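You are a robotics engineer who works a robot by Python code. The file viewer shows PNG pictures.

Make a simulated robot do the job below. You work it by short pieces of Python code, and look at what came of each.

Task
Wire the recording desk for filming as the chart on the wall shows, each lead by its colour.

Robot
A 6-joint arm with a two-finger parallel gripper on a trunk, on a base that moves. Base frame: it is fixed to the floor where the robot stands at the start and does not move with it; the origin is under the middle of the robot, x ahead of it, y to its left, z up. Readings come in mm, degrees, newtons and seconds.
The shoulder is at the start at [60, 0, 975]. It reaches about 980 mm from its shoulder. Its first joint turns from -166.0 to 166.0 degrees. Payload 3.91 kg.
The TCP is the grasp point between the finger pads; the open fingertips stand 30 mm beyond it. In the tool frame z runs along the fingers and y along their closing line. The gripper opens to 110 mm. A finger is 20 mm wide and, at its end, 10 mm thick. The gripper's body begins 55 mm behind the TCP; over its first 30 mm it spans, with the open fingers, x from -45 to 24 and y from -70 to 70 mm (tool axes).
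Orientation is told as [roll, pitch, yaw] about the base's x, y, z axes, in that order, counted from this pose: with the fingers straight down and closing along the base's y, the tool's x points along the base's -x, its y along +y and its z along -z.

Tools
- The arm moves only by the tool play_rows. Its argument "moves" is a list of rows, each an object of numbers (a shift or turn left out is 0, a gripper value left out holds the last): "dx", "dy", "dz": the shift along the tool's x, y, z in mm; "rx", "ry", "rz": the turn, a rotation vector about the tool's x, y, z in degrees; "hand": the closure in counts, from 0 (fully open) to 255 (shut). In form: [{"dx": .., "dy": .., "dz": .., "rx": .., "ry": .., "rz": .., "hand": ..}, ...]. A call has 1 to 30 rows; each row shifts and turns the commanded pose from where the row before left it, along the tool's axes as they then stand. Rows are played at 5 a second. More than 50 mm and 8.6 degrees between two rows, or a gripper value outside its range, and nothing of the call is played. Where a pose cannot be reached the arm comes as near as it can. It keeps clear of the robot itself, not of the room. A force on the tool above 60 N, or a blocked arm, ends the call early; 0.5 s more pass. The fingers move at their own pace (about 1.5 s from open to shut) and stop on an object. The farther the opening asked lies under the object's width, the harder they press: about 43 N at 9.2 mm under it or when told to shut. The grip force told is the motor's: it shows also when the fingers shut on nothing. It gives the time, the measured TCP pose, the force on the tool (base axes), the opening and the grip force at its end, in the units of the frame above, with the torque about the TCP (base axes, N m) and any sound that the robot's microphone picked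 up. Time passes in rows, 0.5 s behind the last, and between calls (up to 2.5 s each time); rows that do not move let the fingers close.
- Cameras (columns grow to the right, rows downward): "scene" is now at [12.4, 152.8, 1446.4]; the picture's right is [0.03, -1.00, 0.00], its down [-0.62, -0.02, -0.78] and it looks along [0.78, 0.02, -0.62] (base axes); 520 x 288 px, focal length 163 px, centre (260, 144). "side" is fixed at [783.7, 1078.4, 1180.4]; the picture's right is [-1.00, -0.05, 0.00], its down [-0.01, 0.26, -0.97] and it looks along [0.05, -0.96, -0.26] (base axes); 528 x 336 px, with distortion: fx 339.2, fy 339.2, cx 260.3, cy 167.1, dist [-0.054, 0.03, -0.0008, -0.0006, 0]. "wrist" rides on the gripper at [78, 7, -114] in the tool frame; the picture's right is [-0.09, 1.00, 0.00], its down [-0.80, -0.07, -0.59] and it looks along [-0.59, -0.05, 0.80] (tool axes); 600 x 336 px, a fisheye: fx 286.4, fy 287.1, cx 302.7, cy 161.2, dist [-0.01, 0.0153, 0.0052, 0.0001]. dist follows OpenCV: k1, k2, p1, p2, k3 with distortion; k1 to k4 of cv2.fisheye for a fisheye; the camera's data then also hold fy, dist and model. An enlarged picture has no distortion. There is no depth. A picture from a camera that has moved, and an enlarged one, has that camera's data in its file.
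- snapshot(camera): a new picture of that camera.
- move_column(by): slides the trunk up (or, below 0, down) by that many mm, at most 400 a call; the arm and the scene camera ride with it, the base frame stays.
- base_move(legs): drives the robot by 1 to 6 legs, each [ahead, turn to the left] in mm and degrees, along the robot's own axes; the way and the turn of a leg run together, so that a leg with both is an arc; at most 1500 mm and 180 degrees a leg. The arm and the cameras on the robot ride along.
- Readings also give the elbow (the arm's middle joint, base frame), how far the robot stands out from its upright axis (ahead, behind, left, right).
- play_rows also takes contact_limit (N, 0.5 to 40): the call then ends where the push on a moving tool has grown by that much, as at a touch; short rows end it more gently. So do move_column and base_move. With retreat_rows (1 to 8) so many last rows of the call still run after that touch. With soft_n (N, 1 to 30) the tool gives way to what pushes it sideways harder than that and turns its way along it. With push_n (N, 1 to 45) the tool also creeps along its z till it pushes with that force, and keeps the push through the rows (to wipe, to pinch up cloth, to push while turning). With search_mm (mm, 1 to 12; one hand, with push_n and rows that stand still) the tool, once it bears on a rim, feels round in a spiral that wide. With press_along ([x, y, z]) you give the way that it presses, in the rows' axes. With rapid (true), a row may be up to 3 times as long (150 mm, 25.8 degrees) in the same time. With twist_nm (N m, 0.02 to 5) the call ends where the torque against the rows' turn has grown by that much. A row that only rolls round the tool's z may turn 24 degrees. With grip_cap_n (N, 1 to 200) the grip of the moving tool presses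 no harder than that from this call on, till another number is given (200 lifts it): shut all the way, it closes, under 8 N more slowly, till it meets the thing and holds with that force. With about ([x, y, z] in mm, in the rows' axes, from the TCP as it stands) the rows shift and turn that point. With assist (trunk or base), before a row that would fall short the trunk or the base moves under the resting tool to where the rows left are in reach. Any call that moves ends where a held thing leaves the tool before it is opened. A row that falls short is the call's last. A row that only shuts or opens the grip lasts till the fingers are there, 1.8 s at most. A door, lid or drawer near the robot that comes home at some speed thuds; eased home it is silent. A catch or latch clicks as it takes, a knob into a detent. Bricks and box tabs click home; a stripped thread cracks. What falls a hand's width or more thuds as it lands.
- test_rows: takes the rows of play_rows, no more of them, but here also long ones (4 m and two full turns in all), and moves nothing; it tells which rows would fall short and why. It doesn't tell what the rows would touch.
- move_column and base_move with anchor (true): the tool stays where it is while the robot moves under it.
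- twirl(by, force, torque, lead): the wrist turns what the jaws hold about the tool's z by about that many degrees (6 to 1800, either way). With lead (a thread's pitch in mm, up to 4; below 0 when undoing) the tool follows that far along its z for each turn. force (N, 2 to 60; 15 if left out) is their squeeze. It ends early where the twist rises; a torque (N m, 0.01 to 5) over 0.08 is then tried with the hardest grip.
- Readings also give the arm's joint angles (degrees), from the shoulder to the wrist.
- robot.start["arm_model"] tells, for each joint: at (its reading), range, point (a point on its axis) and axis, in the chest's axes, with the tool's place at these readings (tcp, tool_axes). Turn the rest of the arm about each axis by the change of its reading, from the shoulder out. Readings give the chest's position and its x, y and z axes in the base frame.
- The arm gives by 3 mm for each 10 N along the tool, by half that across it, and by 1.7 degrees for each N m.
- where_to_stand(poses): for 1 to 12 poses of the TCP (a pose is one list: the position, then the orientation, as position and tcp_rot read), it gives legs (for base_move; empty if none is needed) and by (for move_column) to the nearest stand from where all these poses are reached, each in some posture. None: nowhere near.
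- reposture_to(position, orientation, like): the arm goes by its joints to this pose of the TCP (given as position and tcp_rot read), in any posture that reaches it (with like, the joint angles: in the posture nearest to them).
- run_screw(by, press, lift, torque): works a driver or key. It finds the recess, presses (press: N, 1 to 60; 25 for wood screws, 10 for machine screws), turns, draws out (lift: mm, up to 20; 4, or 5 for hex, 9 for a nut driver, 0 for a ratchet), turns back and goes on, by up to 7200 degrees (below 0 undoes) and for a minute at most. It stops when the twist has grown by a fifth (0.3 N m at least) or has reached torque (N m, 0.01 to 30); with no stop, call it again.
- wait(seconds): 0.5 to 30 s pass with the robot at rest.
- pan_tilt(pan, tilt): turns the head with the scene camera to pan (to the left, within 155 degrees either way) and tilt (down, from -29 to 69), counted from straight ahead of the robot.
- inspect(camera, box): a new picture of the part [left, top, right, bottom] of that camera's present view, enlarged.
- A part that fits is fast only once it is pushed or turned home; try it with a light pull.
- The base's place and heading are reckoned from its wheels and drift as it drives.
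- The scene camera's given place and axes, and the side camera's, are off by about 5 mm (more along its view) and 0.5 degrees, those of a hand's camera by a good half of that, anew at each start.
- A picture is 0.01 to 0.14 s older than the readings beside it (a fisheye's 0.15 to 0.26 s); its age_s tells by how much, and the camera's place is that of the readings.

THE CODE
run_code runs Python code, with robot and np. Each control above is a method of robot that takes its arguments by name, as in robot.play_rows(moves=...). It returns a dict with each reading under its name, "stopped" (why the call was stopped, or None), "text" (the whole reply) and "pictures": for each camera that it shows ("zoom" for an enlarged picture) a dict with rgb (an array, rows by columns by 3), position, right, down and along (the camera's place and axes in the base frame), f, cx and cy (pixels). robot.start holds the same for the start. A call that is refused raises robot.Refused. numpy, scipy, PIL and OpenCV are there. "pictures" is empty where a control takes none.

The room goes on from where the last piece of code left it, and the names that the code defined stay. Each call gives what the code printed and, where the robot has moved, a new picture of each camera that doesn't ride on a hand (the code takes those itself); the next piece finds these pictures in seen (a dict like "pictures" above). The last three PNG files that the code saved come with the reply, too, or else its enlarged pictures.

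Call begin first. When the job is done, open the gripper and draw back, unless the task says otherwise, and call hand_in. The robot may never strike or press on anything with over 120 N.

Request:
begin()

```text
The code runs in /workdir/runs/start0.
time_s: 0.0
position: [459.6, -10.4, 1133.5]
tcp_rot: [0.0, 0.0, 0.0]
wrist_force: [1.1, -0.2, 0.3]
ft_torque: [0.02, 0.0, -0.02]
width: 110.1
grip_force: 0.1
joint angles: [1.3, -1.1, 0.0, 102.6, 0.0, 78.5, -1.3]
elbow: [92.4, -4.1, 1376.5]
trunk travel left (down, up): [-400.0, 210.0]
robot x, y, heading: [-1.8, 1.2, 0.1]
stands out: [505.0, 260.0, 263.0, 263.0]
chest position: [-0.6, 0.6, 975.1]
chest axes: [[1.0, 0.0, -0.0001], [0.0, 1.0, 0.0], [0.0001, 0.0, 1.0]]
head pan, tilt: [1.8, 38.4]
at 0 s; pictures: scene, side
```

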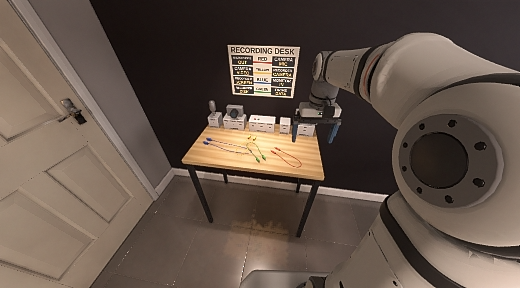

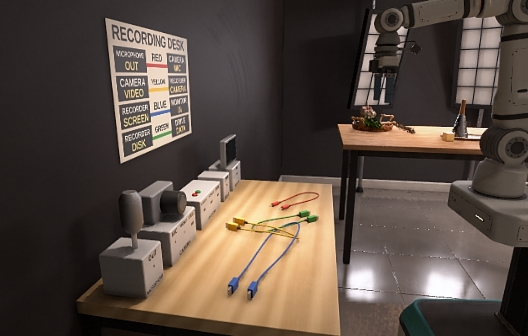

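```python
import json
from PIL import Image
print({k:(v if k!='pictures' else list(v.keys())) for k,v in robot.start.items()})
def save(p,name,scale=1):
    im=Image.fromarray(p['rgb'])
    if scale!=1: im=im.resize((int(im.width*scale),int(im.height*scale)),Image.LANCZOS)
    im.save(name)
r=robot.inspect(camera='scene',box=[215,35,315,105]); save(r['pictures']['zoom'],'a.png')
print({k:v for k,v in r['pictures']['zoom'].items() if k!='rgb'}, r['pictures']['zoom']['rgb'].shape)
r=robot.inspect(camera='scene',box=[195,90,335,180]); save(r['pictures']['zoom'],'b.png')
r=robot.inspect(camera='side',box=[80,120,340,320]); save(r['pictures']['zoom'],'c.png')
```

```text
{'stopped': None, 'text': 'time_s: 0.0\nposition: [459.6, -10.4, 1133.5]\ntcp_rot: [0.0, 0.0, 0.0]\nwrist_force: [1.1, -0.2, 0.3]\nft_torque: [0.02, 0.0, -0.02]\nwidth: 110.1\ngrip_force: 0.1\njoint angles: [1.3, -1.1, 0.0, 102.6, 0.0, 78.5, -1.3]\nelbow: [92.4, -4.1, 1376.5]\ntrunk travel left (down, up): [-400.0, 210.0]\nrobot x, y, heading: [-1.8, 1.2, 0.1]\nstands out: [505.0, 260.0, 263.0, 263.0]\nchest position: [-0.6, 0.6, 975.1]\nchest axes: [[1.0, 0.0, -0.0001], [0.0, 1.0, 0.0], [0.0001, 0.0, 1.0]]\nhead pan, tilt: [1.8, 38.4]', 'time_s': 0.0, 'position': [459.6, -10.4, 1133.5], 'tcp_rot': [0.0, 0.0, 0.0], 'wrist_force': [1.1, -0.2, 0.3], 'ft_torque': [0.02, 0.0, -0.02], 'width': 110.1, 'grip_force': 0.1, 'joint angles': [1.3, -1.1, 0.0, 102.6, 0.0, 78.5, -1.3], 'elbow': [92.4, -4.1, 1376.5], 'trunk travel left (down, up)': [-400.0, 210.0], 'robot x, y, heading': [-1.8, 1.2, 0.1], 'stands out': [505.0, 260.0, 263.0, 263.0], 'chest position': [-0.6, 0.6, 975.1], 'chest axes': [[1.0, 0.0, -0.0001], [0.0, 1.0, 0.0], [0.0001, 0.0, 1.0]], 'head pan, tilt': [1.8, 38.4], 'pictures': ['scene', 'wrist', 'side'],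 'arm_model': {'at': [1.29, -1.14, 0.0, 102.63, -0.01, 78.51, -1.29], 'range': [[-164.0, 164.0], [-84.0, 118.0], [0.0, 0.0], [2.0, 147.0], [-164.0, 164.0], [-115.0, 115.0], [-172.0, 172.0]], 'point': [[59.9, 0.0, -159.8], [59.9, 0.0, 0.2], [57.5, 0.0, 120.1], [89.7, -0.7, 400.8], [213.2, -3.5, 414.3], [459.7, -9.0, 364.2], [459.8, -9.0, 294.2]], 'axis': [[0.0001, 0.0, -1.0], [0.0225, 0.9997, 0.0], [0.0, 0.0, 0.0], [0.0225, 0.9997, 0.0], [0.9797, -0.0221, -0.1992], [0.0225, 0.9997, -0.0001], [0.0001, -0.0001, -1.0]], 'slides': [False, False, False, False, False, False, False], 'tcp': [459.8, -9.1, 159.2], 'tool_axes': [[-1.0, 0.0, -0.0001], [0.0, 1.0, -0.0001], [0.0001, -0.0001, -1.0]]}}
{'position': array([  12.4,  152.8, 1446.4]), 'right': array([ 0.031 , -0.9995,  0.    ]), 'down': array([-0.6205, -0.0192, -0.784 ]), 'along': array([ 0.7836,  0.0243, -0.6208]), 'f': 671.2, 'cx': 239.4, 'cy': 448.5, 'age_s': 0.028} (288, 520, 3)
at 0 s; pictures: a.png, b.png, c.png
```

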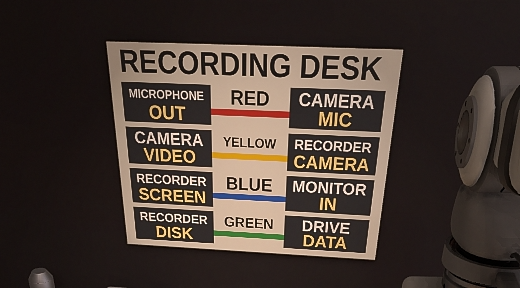

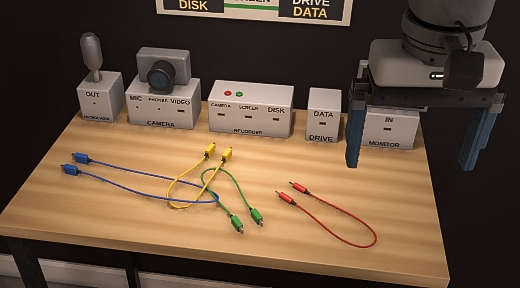

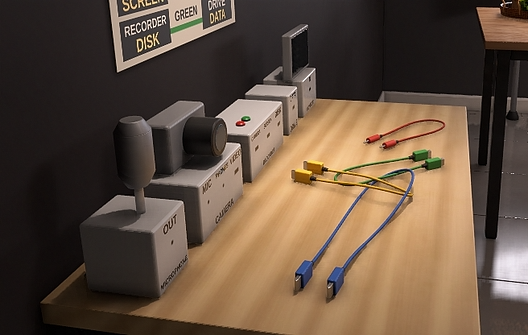

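```python
import cv2
from scipy.spatial.transform import Rotation as Rot
def zoom(cam,box,name,scale=2):
    r=robot.inspect(camera=cam,box=box); p=r['pictures']['zoom']; save(p,name,scale); return p
z1=zoom('scene',[200,100,280,145],'a.png')
z2=zoom('scene',[200,128,280,173],'b.png')
z3=zoom('side',[200,185,330,305],'c.png')
for p in (z1,z2,z3): print({k:v for k,v in p.items() if k!='rgb'})
print({k:v for k,v in robot.start['pictures']['wrist'].items() if k!='rgb'})
print({k:v for k,v in robot.start['pictures']['side'].items() if k!='rgb'})
```

```text
{'position': array([  12.4,  152.8, 1446.4]), 'right': array([ 0.031 , -0.9995,  0.    ]), 'down': array([-0.6205, -0.0192, -0.784 ]), 'along': array([ 0.7836,  0.0243, -0.6208]), 'f': 1044.0, 'cx': 388.0, 'cy': 281.6, 'age_s': 0.028}
{'position': array([  12.4,  152.8, 1446.4]), 'right': array([ 0.031 , -0.9995,  0.    ]), 'down': array([-0.6205, -0.0192, -0.784 ]), 'along': array([ 0.7836,  0.0243, -0.6208]), 'f': 1044.0, 'cx': 388.0, 'cy': 102.4, 'age_s': 0.028}
{'position': array([ 783.7, 1078.4, 1180.4]), 'right': array([-0.9986, -0.0527,  0.    ]), 'down': array([-0.0138,  0.2615, -0.9651]), 'along': array([ 0.0508, -0.9638, -0.2618]), 'f': 933.7, 'cx': 250.7, 'cy': -49.3, 'age_s': 0.029}
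{'position': array([ 3.8160e+02, -6.0000e-01,  1.2475e+03]), 'right': array([ 8.87e-02,  9.96e-01, -4.00e-04]), 'down': array([ 0.801 , -0.0711,  0.5945]), 'along': array([ 0.5921, -0.053 , -0.8041]), 'f': 286.4, 'cx': 302.7, 'cy': 161.2, 'fy': 287.1, 'dist': array([-0.01  ,  0.0153,  0.0052,  0.0001]), 'model': 'fisheye', 'age_s': 0.166}
{'position': array([ 783.7, 1078.4, 1180.4]), 'right': array([-0.9986, -0.0527,  0.    ]), 'down': array([-0.0138,  0.2615, -0.9651]), 'along': array([ 0.0508, -0.9638, -0.2618]), 'f': 339.2, 'cx': 260.3, 'cy': 167.1, 'fy': 339.2, 'dist': array([-0.054 ,  0.03  , -0.0008, -0.0006,  0.    ]), 'model': 'radial', 'age_s': 0.029}
at 0 s; pictures: a.png, b.png, c.png
```

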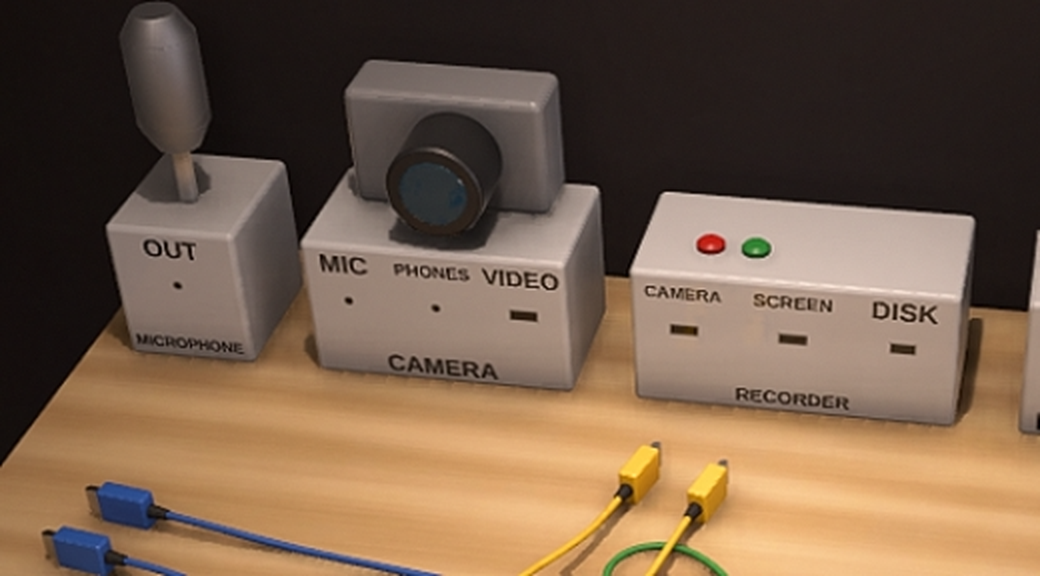

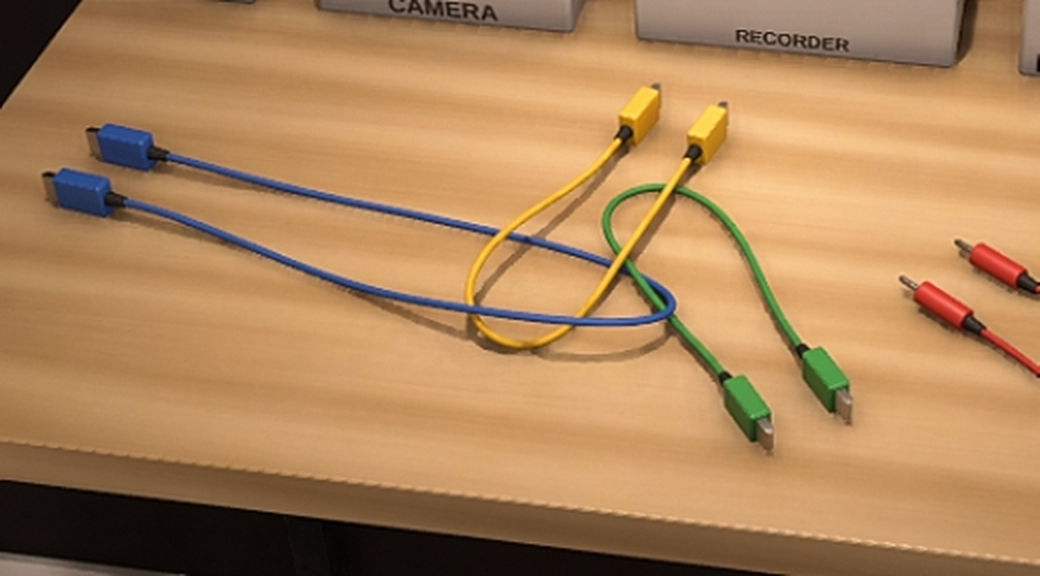

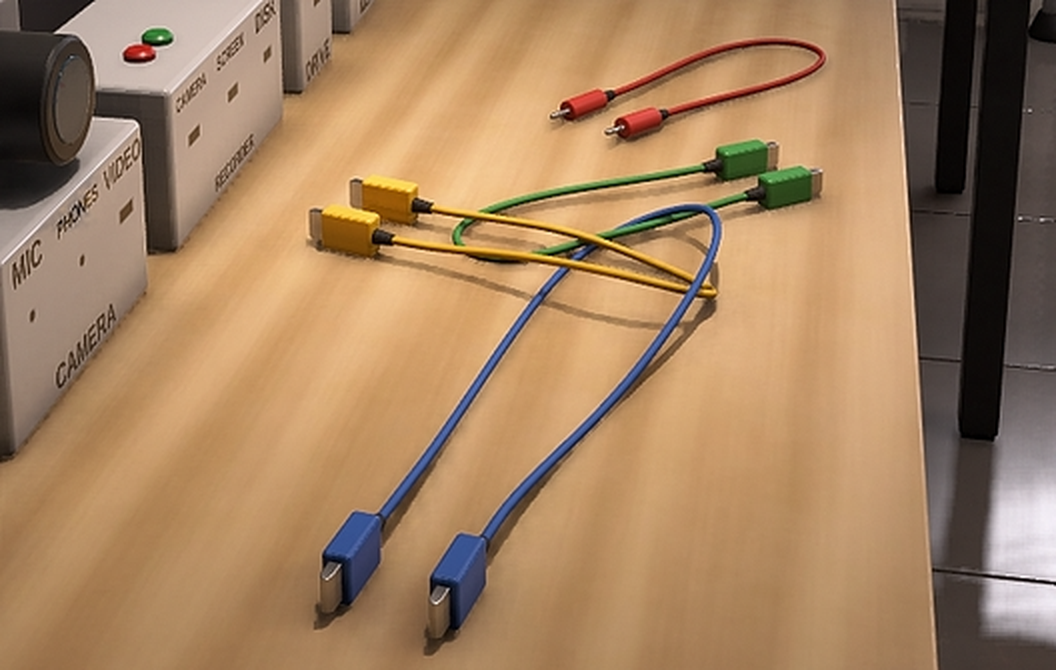

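```python
def ray(p,u,v):
    f=p['f']; fy=p.get('fy',f)
    x=(u-p['cx'])/f; y=(v-p['cy'])/fy
    m=p.get('model')
    if m=='fisheye':
        K=np.array([[f,0,p['cx']],[0,fy,p['cy']],[0,0,1]])
        q=cv2.fisheye.undistortPoints(np.array([[[u,v]]],float),K,np.array(p['dist'],float))[0,0]; x,y=q
    elif m=='radial':
        K=np.array([[f,0,p['cx']],[0,fy,p['cy']],[0,0,1]])
        x,y=cv2.undistortPoints(np.array([[[u,v]]],float),K,np.array(p['dist'],float))[0,0]
    d=x*np.array(p['right'])+y*np.array(p['down'])+np.array(p['along'])
    return np.array(p['position'],float), d/np.linalg.norm(d)
def tri(rays):
    A=np.zeros((3,3));b=np.zeros(3)
    for o,d in rays:
        M=np.eye(3)-np.outer(d,d);A+=M;b+=M@o
    X=np.linalg.solve(A,b)
    return X,[round(float(np.linalg.norm(np.cross(X-o,d))),2) for o,d in rays]
def proj(p,X):
    d=np.array(X,float)-p['position']; x,y,z=d@p['right'],d@p['down'],d@p['along']
    if p.get('model')=='fisheye':
        K=np.array([[p['f'],0,p['cx']],[0,p['fy'],p['cy']],[0,0,1]])
        return cv2.fisheye.distortPoints(np.array([[[x/z,y/z]]]),K,np.array(p['dist'],float))[0,0]
    return np.array([p['cx']+p['f']*x/z,p['cy']+p.get('fy',p['f'])*y/z])
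def onz(p,u,v,z):
    o,d=ray(p,u,v); return o+d*(z-o[2])/d[2]
np.set_printoptions(precision=2,suppress=True,linewidth=150)
def T(a,ua,b,ub,s=2):
    return tri([ray(a,ua[0]/s,ua[1]/s),ray(b,ub[0]/s,ub[1]/s)])
for n,a,ua,ub in [('MIC',z1,(348,300),(32,316)),('PHONES',z1,(435,308),(82,261)),('VIDEO',z1,(523,316),(126,211)),('CAMERA',z1,(684,330),(194,135)),('SCREEN',z1,(793,339),(232,92)),('DISK',z1,(903,349),(267,53)),
  ('blue1',z2,(125,145),(352,555)),('blue2',z2,(82,192),(458,580)),('y1',z2,(640,112),(350,230)),('y2',z2,(708,132),(390,198)),('g1',z2,(748,405),(785,187)),('g2',z2,(826,378),(742,160)),('r1',z2,(940,302),(640,122)),('r2',z2,(996,263),(584,104)),('camcorner',z1,(572,390),(147,292))]:
    print(n,*T(a,ua,z3,ub))
sc=robot.start['pictures']['scene']
for uv in [(182,161),(324,179),(207,126),(316,135)]: print(onz(sc,*uv,750))
```

```text
MIC [1005.16  423.39  835.34] [4.68, 4.68]
PHONES [998.86 373.72 834.87] [4.72, 4.72]
VIDEO [992.57 323.89 834.75] [4.52, 4.52]
CAMERA [981.25 234.18 834.45] [4.56, 4.56]
SCREEN [974.08 174.44 834.23] [4.66, 4.66]
DISK [966.05 114.85 834.29] [4.5, 4.5]
blue1 [866.99 518.19 796.57] [3.42, 3.42]
blue2 [829.2  529.66 795.58] [2.89, 2.89]
y1 [903.18 253.89 795.35] [5.05, 5.05]
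y2 [887.56 216.81 795.26] [4.46, 4.46]
g1 [687.83 187.73 792.09] [3.67, 3.67]
g2 [707.09 152.87 791.68] [3.59, 3.59]
r1 [760.37  99.54 791.5 ] [4.42, 4.42]
r2 [791.71  71.17 790.37] [4.21, 4.21]
camcorner [992.2  300.37 784.81] [6.14, 6.14]
[710.37 648.74 750.  ]
[ 597.21 -175.54  750.  ]
[1109.91  610.58  750.  ]
[1011.39 -230.43  750.  ]
at 0 s; pictures: none, as the robot has not moved
```

```python
for uv in [(182,161),(324,179),(207,126),(316,135)]: print(onz(sc,*uv,785))
print(robot.where_to_stand(poses=[[980,525,860,0,0,-7],[905,-90,860,0,0,-7],[690,188,815,0,0,-7],[830,530,815,0,0,80]])['text'])
a=zoom('side',[400,0,528,336],'a.png')
b=zoom('side',[340,0,440,110],'b.png')
c=zoom('scene',[270,95,350,150],'c.png')
```

```text
[675.29 623.81 785.  ]
[ 567.82 -159.04  785.  ]
[1054.75  587.58  785.  ]
[ 961.18 -211.17  785.  ]
legs: [[0.0, 38.7], [480.2, 0.0], [0.0, -38.7]]
by: 200.0
at 0 s; pictures: scene, side, a.png, b.png, c.png
```

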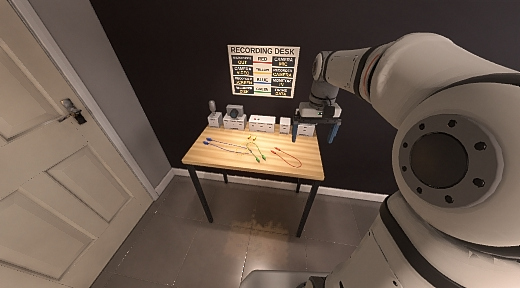

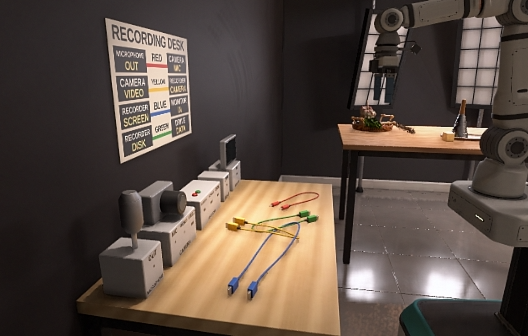

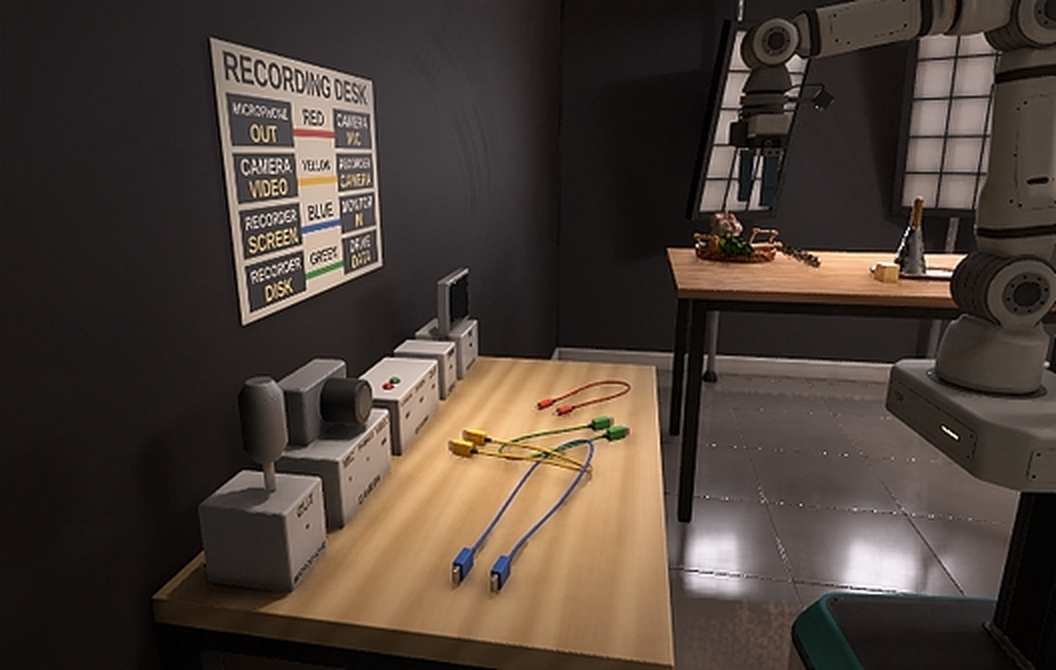

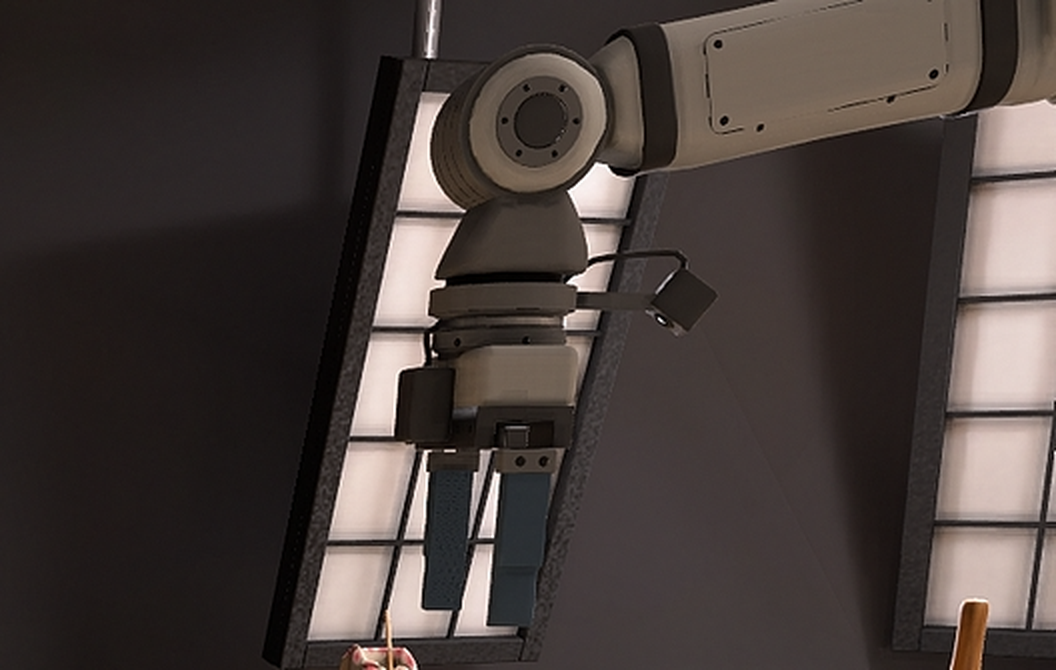

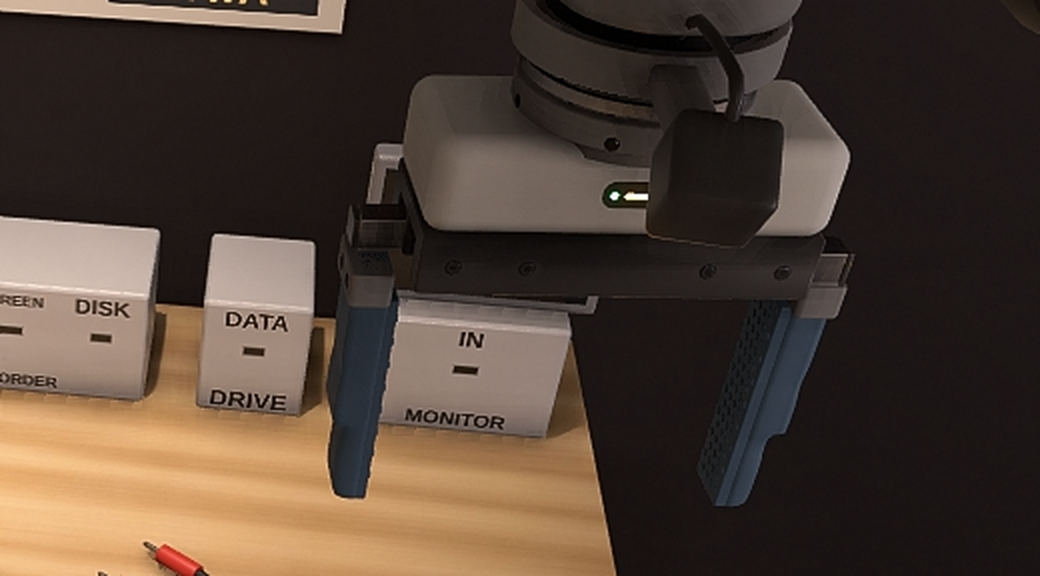

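```python
r=robot.base_move(legs=[[0,41],[415,0],[0,-48.7]]); print(r['text'])
w=robot.snapshot(camera='wrist'); save(w['pictures']['wrist'],'a.png',2)
```

```text
time_s: 7.6
position: [774.5, 225.3, 1133.2]
tcp_rot: [0.0, -0.3, -7.2]
wrist_force: [0.2, 0.4, 0.3]
ft_torque: [-0.01, 0.01, -0.01]
width: 110.1
grip_force: 0.1
joint angles: [1.4, -1.3, 0.0, 102.8, 0.1, 78.3, -1.4]
elbow: [406.9, 281.3, 1376.0]
trunk travel left (down, up): [-400.0, 210.0]
robot x, y, heading: [322.0, 290.5, -7.2]
stands out: [505.0, 260.0, 263.0, 263.0]
chest position: [318.9, 291.8, 974.9]
chest axes: [[0.9919, -0.1274, -0.0003], [0.1274, 0.9919, -0.0002], [0.0003, 0.0002, 1.0]]
head pan, tilt: [1.8, 38.4]
at 8 s; pictures: scene, side, a.png
```

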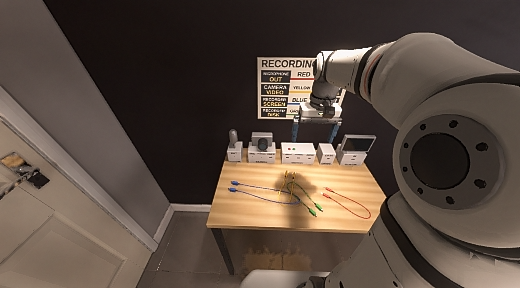

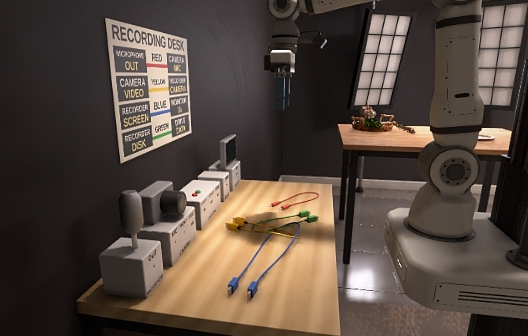

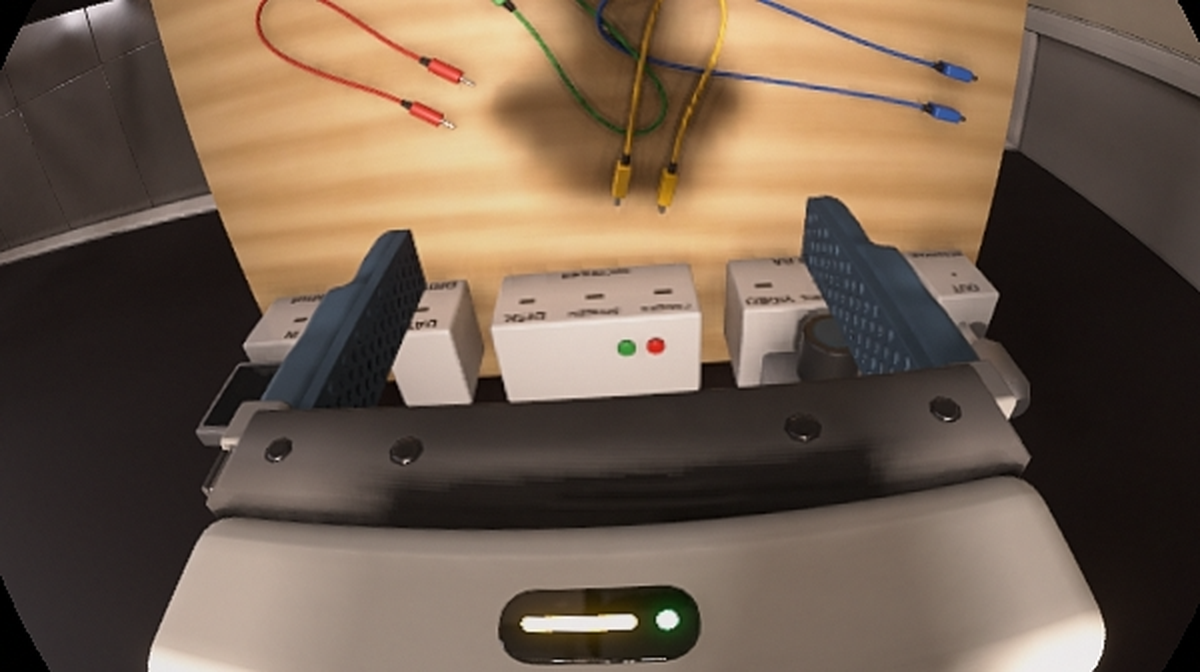

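```python
R0=np.diag([-1.,1,-1])
def rpy2R(a): return Rot.from_euler('xyz',a,degrees=True).as_matrix()@R0
def R2rpy(R): return Rot.from_matrix(R@R0).as_euler('xyz',degrees=True)
S={'r':r}
def upd(r):
    if 'position' in r: S['r']=r
    return r
def pose():
    r=S['r']; return np.array(r['position'],float), rpy2R(r['tcp_rot'])
def brief(r=None):
    r=r or S['r']
    print('t',r['time_s'],'p',r['position'],'rot',r['tcp_rot'],'F',r['wrist_force'],'T',r['ft_torque'],'w',r['width'],'g',r['grip_force'],'j',r['joint angles'],'STOP:' if r['stopped'] else '',r['stopped'] or '')
    for l in r['text'].split('\n'):
        if not any(l.startswith(k) for k in ['time_s','position','tcp_rot','wrist_force','ft_torque','width','grip_force','joint angles','elbow','trunk','robot x','stands','chest','head pan']) and l.strip(): print('   |',l)
def mkrows(p0,Ra,p1,Rb,step=30,ang=6,ease=True):
    rv=Rot.from_matrix(Ra.T@Rb).as_rotvec()
    n=int(max(1,np.ceil(np.linalg.norm(p1-p0)/step),np.ceil(np.degrees(np.linalg.norm(rv))/ang)))
    rows=[];R=Ra.copy()
    for i in range(n):
        d=R.T@(p1-p0)/n; w=np.degrees(rv/n)
        rows.append(dict(dx=float(d[0]),dy=float(d[1]),dz=float(d[2]),rx=float(w[0]),ry=float(w[1]),rz=float(w[2])))
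        R=R@Rot.from_rotvec(rv/n).as_matrix()
    return rows
def play(rows,**k):
    for i in range(0,len(rows),30):
        r=upd(robot.play_rows(moves=rows[i:i+30],**k))
        if r['stopped']: break
    return r
def goto(p=None,R=None,step=30,ang=6,hand=None,fix=0,show=True,**k):
    p0,Ra=pose()
    p=p0 if p is None else np.array(p,float); R=Ra if R is None else R
    rows=mkrows(p0,Ra,p,R,step,ang)
    if hand is not None: rows[0]['hand']=hand
    r=play(rows,**k)
    for i in range(fix):
        if r['stopped']: break
        p0,Ra=pose()
        if np.linalg.norm(p-p0)<0.25 and np.degrees(Rot.from_matrix(Ra.T@R).magnitude())<0.2: break
        r=play(mkrows(p0,Ra,p,R,step,ang),**k)
    if show: brief(r)
    return r
YAW=-7.2
def TR(yaw=0,pitch=0,roll=0):
    # yaw relative to desk; pitch>0 tips the fingers forward (toward tool -x)
    return Rot.from_euler('z',YAW+yaw,degrees=True).as_matrix()@Rot.from_euler('y',-pitch,degrees=True).as_matrix()@Rot.from_euler('x',roll,degrees=True).as_matrix()@R0
def snap(name=None,scale=2,cam='wrist'):
    r=robot.snapshot(camera=cam); p=r['pictures'][cam]
    if name: save(p,name,scale)
    return p
print(w.keys())
goto([700,250,1000],TR(0,0))
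goto([700,250,1000],TR(0,0),fix=2)
w1=snap('a.png')
```

```text
dict_keys(['stopped', 'text', 'taken', 'pictures'])
t 9.4 p [696.5, 247.6, 1002.0] rot [0.0, 0.2, -7.5] F [-0.1, 0.8, 0.6] T [-0.02, 0.01, -0.02] w 110.1 g 0.0 j [-1.0, -6.7, 0.0, 129.7, 0.0, 57.2, 1.0]  
   | joints allow a turn about the tool's z of: [170.0, -170.0]
t 11.1 p [701.6, 249.4, 999.6] rot [0.1, 0.0, -7.6] F [-1.4, 0.0, -0.6] T [-0.02, 0.01, -0.03] w 110.1 g 0.0 j [-1.2, -6.2, 0.0, 129.5, 0.0, 56.7, 1.5]  
   | joints allow a turn about the tool's z of: [170.0, -170.0]
at 11 s; pictures: scene, side, a.png
```

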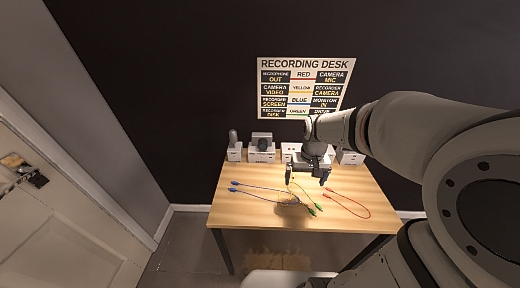

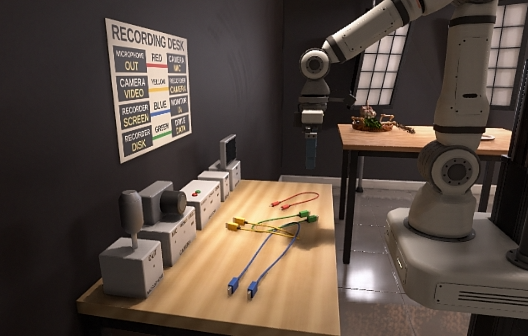

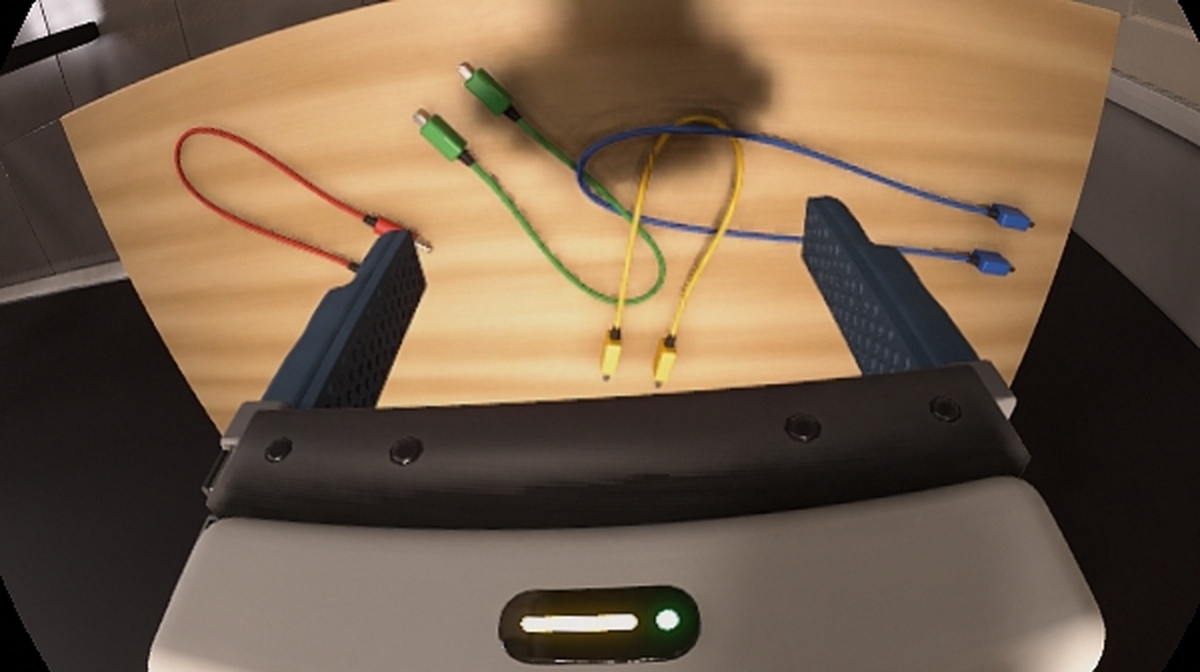

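```python
brief(upd(robot.wait(seconds=1)))
for d in [dict(dx=1),dict(dx=1),dict(dx=-1),dict(dx=-1),dict(dy=1),dict(dy=1),dict(dy=-2),dict(dz=1),dict(dz=-1),dict(rz=0.5),dict(rz=-0.5),dict(dx=0)]:
    r=play([d]); print(d,r['position'],r['tcp_rot'],r['chest position'],r['time_s'])
brief(upd(robot.wait(seconds=1)))
```

```text
t 12.1 p [701.6, 249.4, 999.5] rot [0.1, 0.0, -7.6] F [-0.6, 0.4, -0.4] T [0.0, -0.01, 0.02] w 110.1 g 0.1 j [-1.2, -6.2, 0.0, 129.5, 0.0, 56.7, 1.5]  
   | mean force: [-0.11, 0.07, 0.02]
{'dx': 1} [701.0, 249.7, 1000.0] [0.1, 0.0, -7.6] [320.0, 291.5, 974.4] 12.7
{'dx': 1} [699.1, 249.9, 1000.9] [0.1, 0.0, -7.6] [320.1, 291.5, 974.4] 13.1
{'dx': -1} [700.2, 250.1, 999.5] [0.1, 0.1, -7.6] [320.2, 291.5, 974.4] 13.6
{'dx': -1} [701.3, 250.0, 999.6] [0.1, 0.1, -7.6] [318.4, 291.6, 973.2] 14.0
{'dy': 1} [701.2, 250.0, 999.7] [0.1, 0.1, -7.6] [318.2, 291.6, 973.2] 14.2
{'dy': 1} [701.8, 250.3, 1001.6] [0.1, 0.0, -7.6] [318.2, 291.6, 973.2] 14.6
{'dy': -2} [701.2, 248.5, 1000.0] [0.1, 0.0, -7.5] [318.2, 291.5, 973.2] 15.1
{'dz': 1} [701.2, 248.5, 1000.0] [0.1, 0.0, -7.6] [318.2, 291.6, 973.2] 15.5
{'dz': -1} [701.2, 248.6, 999.8] [0.1, 0.0, -7.6] [318.2, 291.6, 973.2] 15.8
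{'rz': 0.5} [702.1, 248.1, 998.7] [-0.1, 0.1, -8.1] [318.2, 291.6, 973.2] 16.3
{'rz': -0.5} [702.2, 248.6, 998.5] [-0.1, 0.0, -7.6] [318.2, 291.5, 973.2] 16.8
{'dx': 0} [702.3, 248.6, 998.5] [-0.1, 0.0, -7.6] [318.2, 291.6, 973.2] 17.1
t 18.1 p [702.3, 248.6, 998.5] rot [-0.1, 0.0, -7.6] F [-0.4, 0.7, 0.1] T [0.02, 0.01, 0.01] w 110.1 g 0.0 j [-1.2, -6.2, 0.0, 129.4, 0.0, 56.8, 1.4]  
   | mean force: [-0.19, 0.2, -0.45]
at 18 s; pictures: scene, side
```

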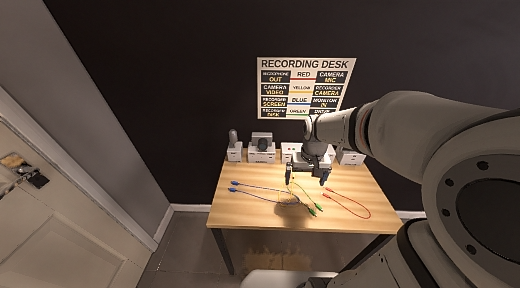

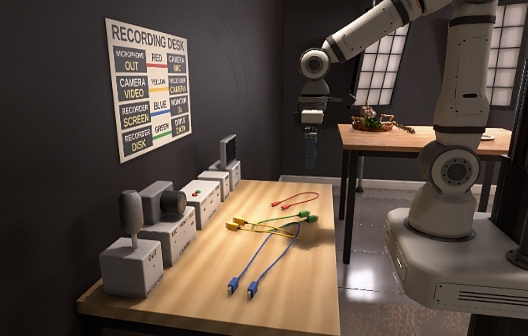

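```python
C={'p':np.array([701.5,249.0,999.5]),'R':rpy2R([0,0.03,-7.6])}
LOG=[]
def apply_rows(p,R,rows):
    p=p.copy();R=R.copy()
    for q in rows:
        p=p+R@np.array([q.get('dx',0),q.get('dy',0),q.get('dz',0)],float)
        R=R@Rot.from_rotvec(np.radians([q.get('rx',0),q.get('ry',0),q.get('rz',0)])).as_matrix()
    return p,R
def resync():
    C['p'],C['R']=pose()
def play(rows,**k):
    for i in range(0,len(rows),30):
        r=upd(robot.play_rows(moves=rows[i:i+30],**k))
        if r['stopped'] or any(x in k for x in('push_n','soft_n','search_mm')):
            resync()
            if r['stopped']: break
        else:
            C['p'],C['R']=apply_rows(C['p'],C['R'],rows[i:i+30])
    return r
def err():
    p,R=pose(); return p-C['p'], np.degrees(Rot.from_matrix(R@C['R'].T).as_rotvec())
def goto(p=None,R=None,step=30,ang=6,hand=None,show=True,still=0,**k):
    p0,Ra=C['p'],C['R']
    p=p0 if p is None else np.array(p,float); R=Ra if R is None else R
    rows=mkrows(p0,Ra,p,R,step,ang)
    if hand is not None: rows[0]['hand']=hand
    rows+= [dict(dx=0) for _ in range(still)]
    r=play(rows,**k)
    e=err(); LOG.append((C['p'].copy(),C['R'].copy(),e))
    if show: brief(r); print('   err',*e)
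    return r
U=np.array([np.cos(np.radians(YAW)),np.sin(np.radians(YAW)),0]); V=np.array([-U[1],U[0],0]); Z=np.array([0,0,1.])
def snap(name=None,scale=2,cam='wrist'):
    r=robot.snapshot(camera=cam); p=r['pictures'][cam]
    p['C']=(C['p'].copy(),C['R'].copy()); p['M']=pose()
    if name: save(p,name,scale)
    return p
goto([850,200,930],TR(0,25),still=2)
w2=snap('a.png')
```

```text
t 19.8 p [851.3, 199.5, 930.9] rot [0.3, -24.8, -7.2] F [-0.4, -0.1, -0.2] T [0.04, -0.01, 0.01] w 110.1 g 0.1 j [3.6, 10.9, 0.0, 125.8, 5.8, 18.6, -8.8]  
   | mean force: [0.51, -0.05, -0.21]
   | joints allow a turn about the tool's z of: [180.0, -160.0]
   err [ 1.3 -0.5  0.9] [0.3  0.16 0.13]
at 20 s; pictures: scene, side, a.png
```

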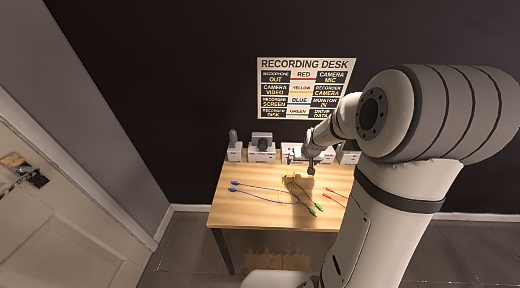

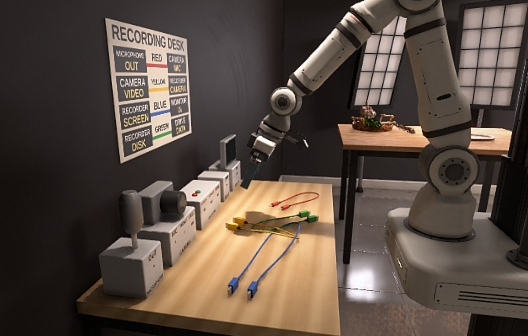

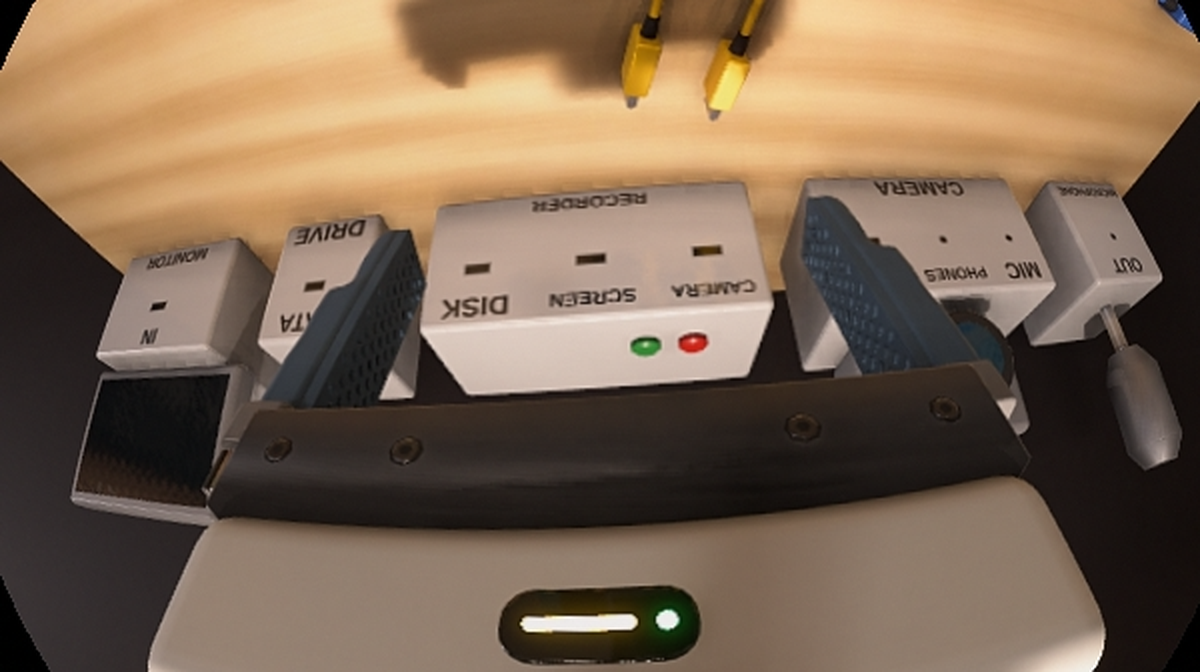

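```python
def D(X): X=np.array(X,float); return np.array([X@U,X@V,X[2]])
def B(u,v,z): return u*U+v*V+z*Z
for n,uv in dict(IN=(158,306),DATA=(314,286),DISK=(478,269),SCREEN=(591,259),CAMERA=(707,250),PHONES=(943,239),MIC=(1009,238),OUT=(1113,236)).items():
    X=onz(w2,uv[0]/2,uv[1]/2,834); print(n,X,D(X))
def wz(box,name=None,scale=2):
    r=robot.inspect(camera='wrist',box=[float(b) for b in box]); p=r['pictures']['zoom']
    p['C']=(C['p'].copy(),C['R'].copy()); p['M']=pose()
    if name: save(p,name,scale)
    return p
za=wz([220,85,380,175],'a.png'); zb=wz([285,5,395,67],'b.png')
print({k:v for k,v in za.items() if k!='rgb'})
```

```text
IN [ 928.83 -119.52  834.  ] [936.49  -2.17 834.  ]
DATA [946.53  13.61 834.  ] [937.36 132.13 834.  ]
DISK [960.03 112.6  834.  ] [938.34 232.03 834.  ]
SCREEN [967.67 171.36 834.  ] [938.56 291.29 834.  ]
CAMERA [974.83 230.11 834.  ] [938.31 350.48 834.  ]
PHONES [993.13 366.99 834.  ] [939.3  488.56 834.  ]
MIC [1000.48  416.5   834.  ] [940.39 538.61 834.  ]
OUT [1012.98  513.46  834.  ] [940.64 636.37 834.  ]
{'position': array([ 734.7,  220.5, 1001.9]), 'right': array([0.2 , 0.98, 0.04]), 'down': array([ 0.46, -0.13,  0.88]), 'along': array([ 0.86, -0.16, -0.48]), 'f': 1019.7, 'cx': 310.5, 'cy': 417.4, 'age_s': 0.159, 'C': (array([850., 200., 930.]), array([[-0.9 ,  0.13,  0.42],
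       [ 0.11,  0.99, -0.05],
       [-0.42,  0.  , -0.91]])), 'M': (array([851.3, 199.5, 930.9]), array([[-0.9 ,  0.12,  0.42],
       [ 0.11,  0.99, -0.05],
       [-0.42,  0.  , -0.91]]))}
at 20 s; pictures: a.png, b.png
```

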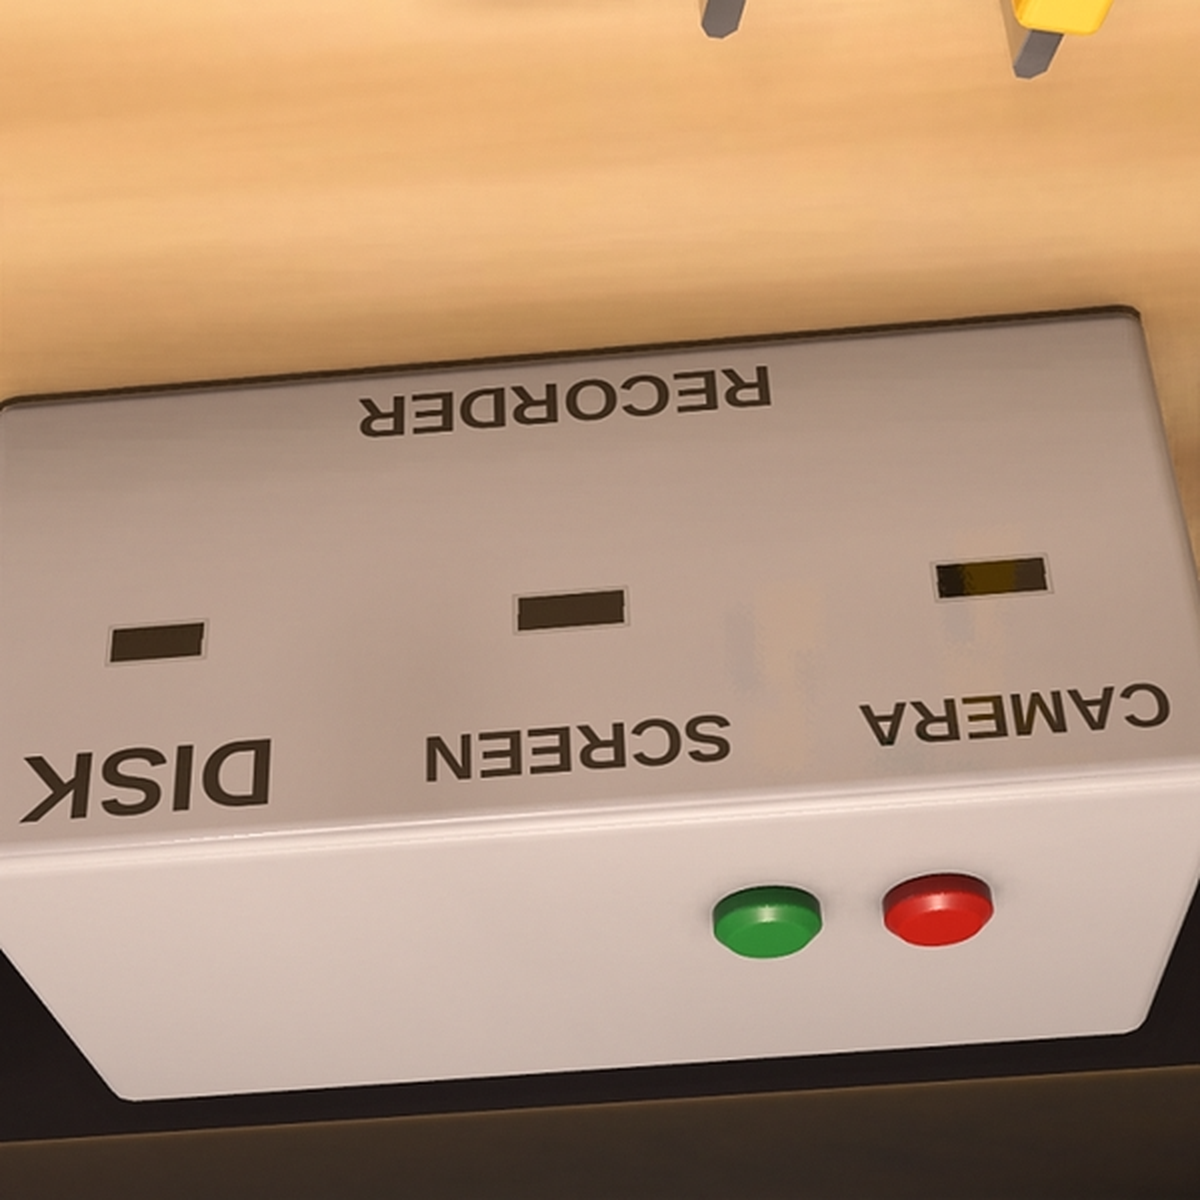

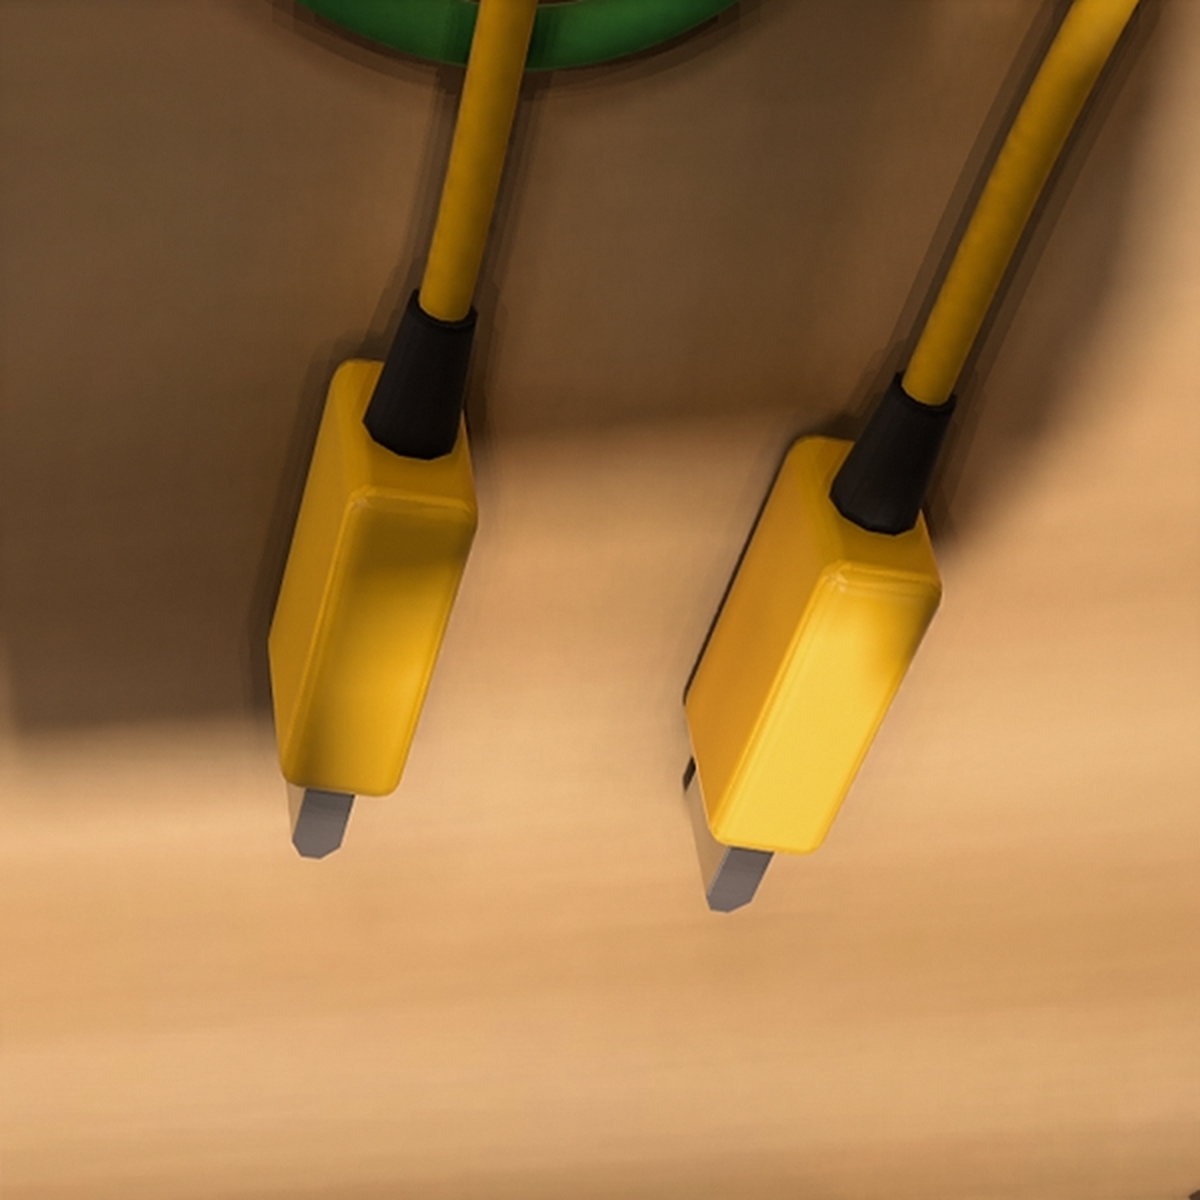

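```python
goto(B(800,300,1030),TR(0,15))
r=upd(robot.move_column(by=-100)); brief(r); print(r['chest position'],r['stands out'],r['trunk travel left (down, up)'])
C['p']=C['p']+np.array([0,0,-100.]); print(err())
goto(B(840,290,880),TR(0,35),still=2)
za=wz([255,130,345,190],'a.png',1.5)
w3=snap('b.png')
```

```text
t 21.0 p [831.7, 197.7, 1032.2] rot [-0.1, -15.4, -7.1] F [-0.1, 0.0, 0.3] T [0.03, 0.01, -0.04] w 110.1 g 0.0 j [3.9, 3.6, 0.0, 114.8, 1.5, 46.3, -5.0]  
   | joints allow a turn about the tool's z of: [170.0, -160.0]
   err [0.41 0.33 2.2 ] [-0.15 -0.38  0.07]
t 22.8 p [830.8, 198.1, 931.7] rot [-0.1, -15.4, -7.1] F [-1.2, 0.3, -0.6] T [0.02, 0.01, 0.01] w 110.1 g 0.0 j [3.9, 3.6, 0.0, 114.8, 1.5, 46.3, -5.0]  
[319.6, 292.7, 874.9] [548.0, 260.0, 263.0, 263.0] [-300.0, 310.0]
(array([-0.49,  0.73,  1.7 ]), array([-0.15, -0.38,  0.07]))
t 24.3 p [868.7, 182.3, 881.9] rot [0.3, -35.1, -7.2] F [-0.3, 0.0, -0.1] T [-0.01, -0.01, 0.01] w 110.1 g 0.0 j [5.9, 6.4, 0.0, 125.4, 15.7, 13.8, -20.2]  
   | mean force: [0.18, -0.49, -0.33]
   | joints allow a turn about the tool's z of: [190.0, -150.0]
   err [-1.02 -0.13  1.9 ] [ 0.23 -0.13  0.17]
at 24 s; pictures: scene, side, a.png, b.png
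```

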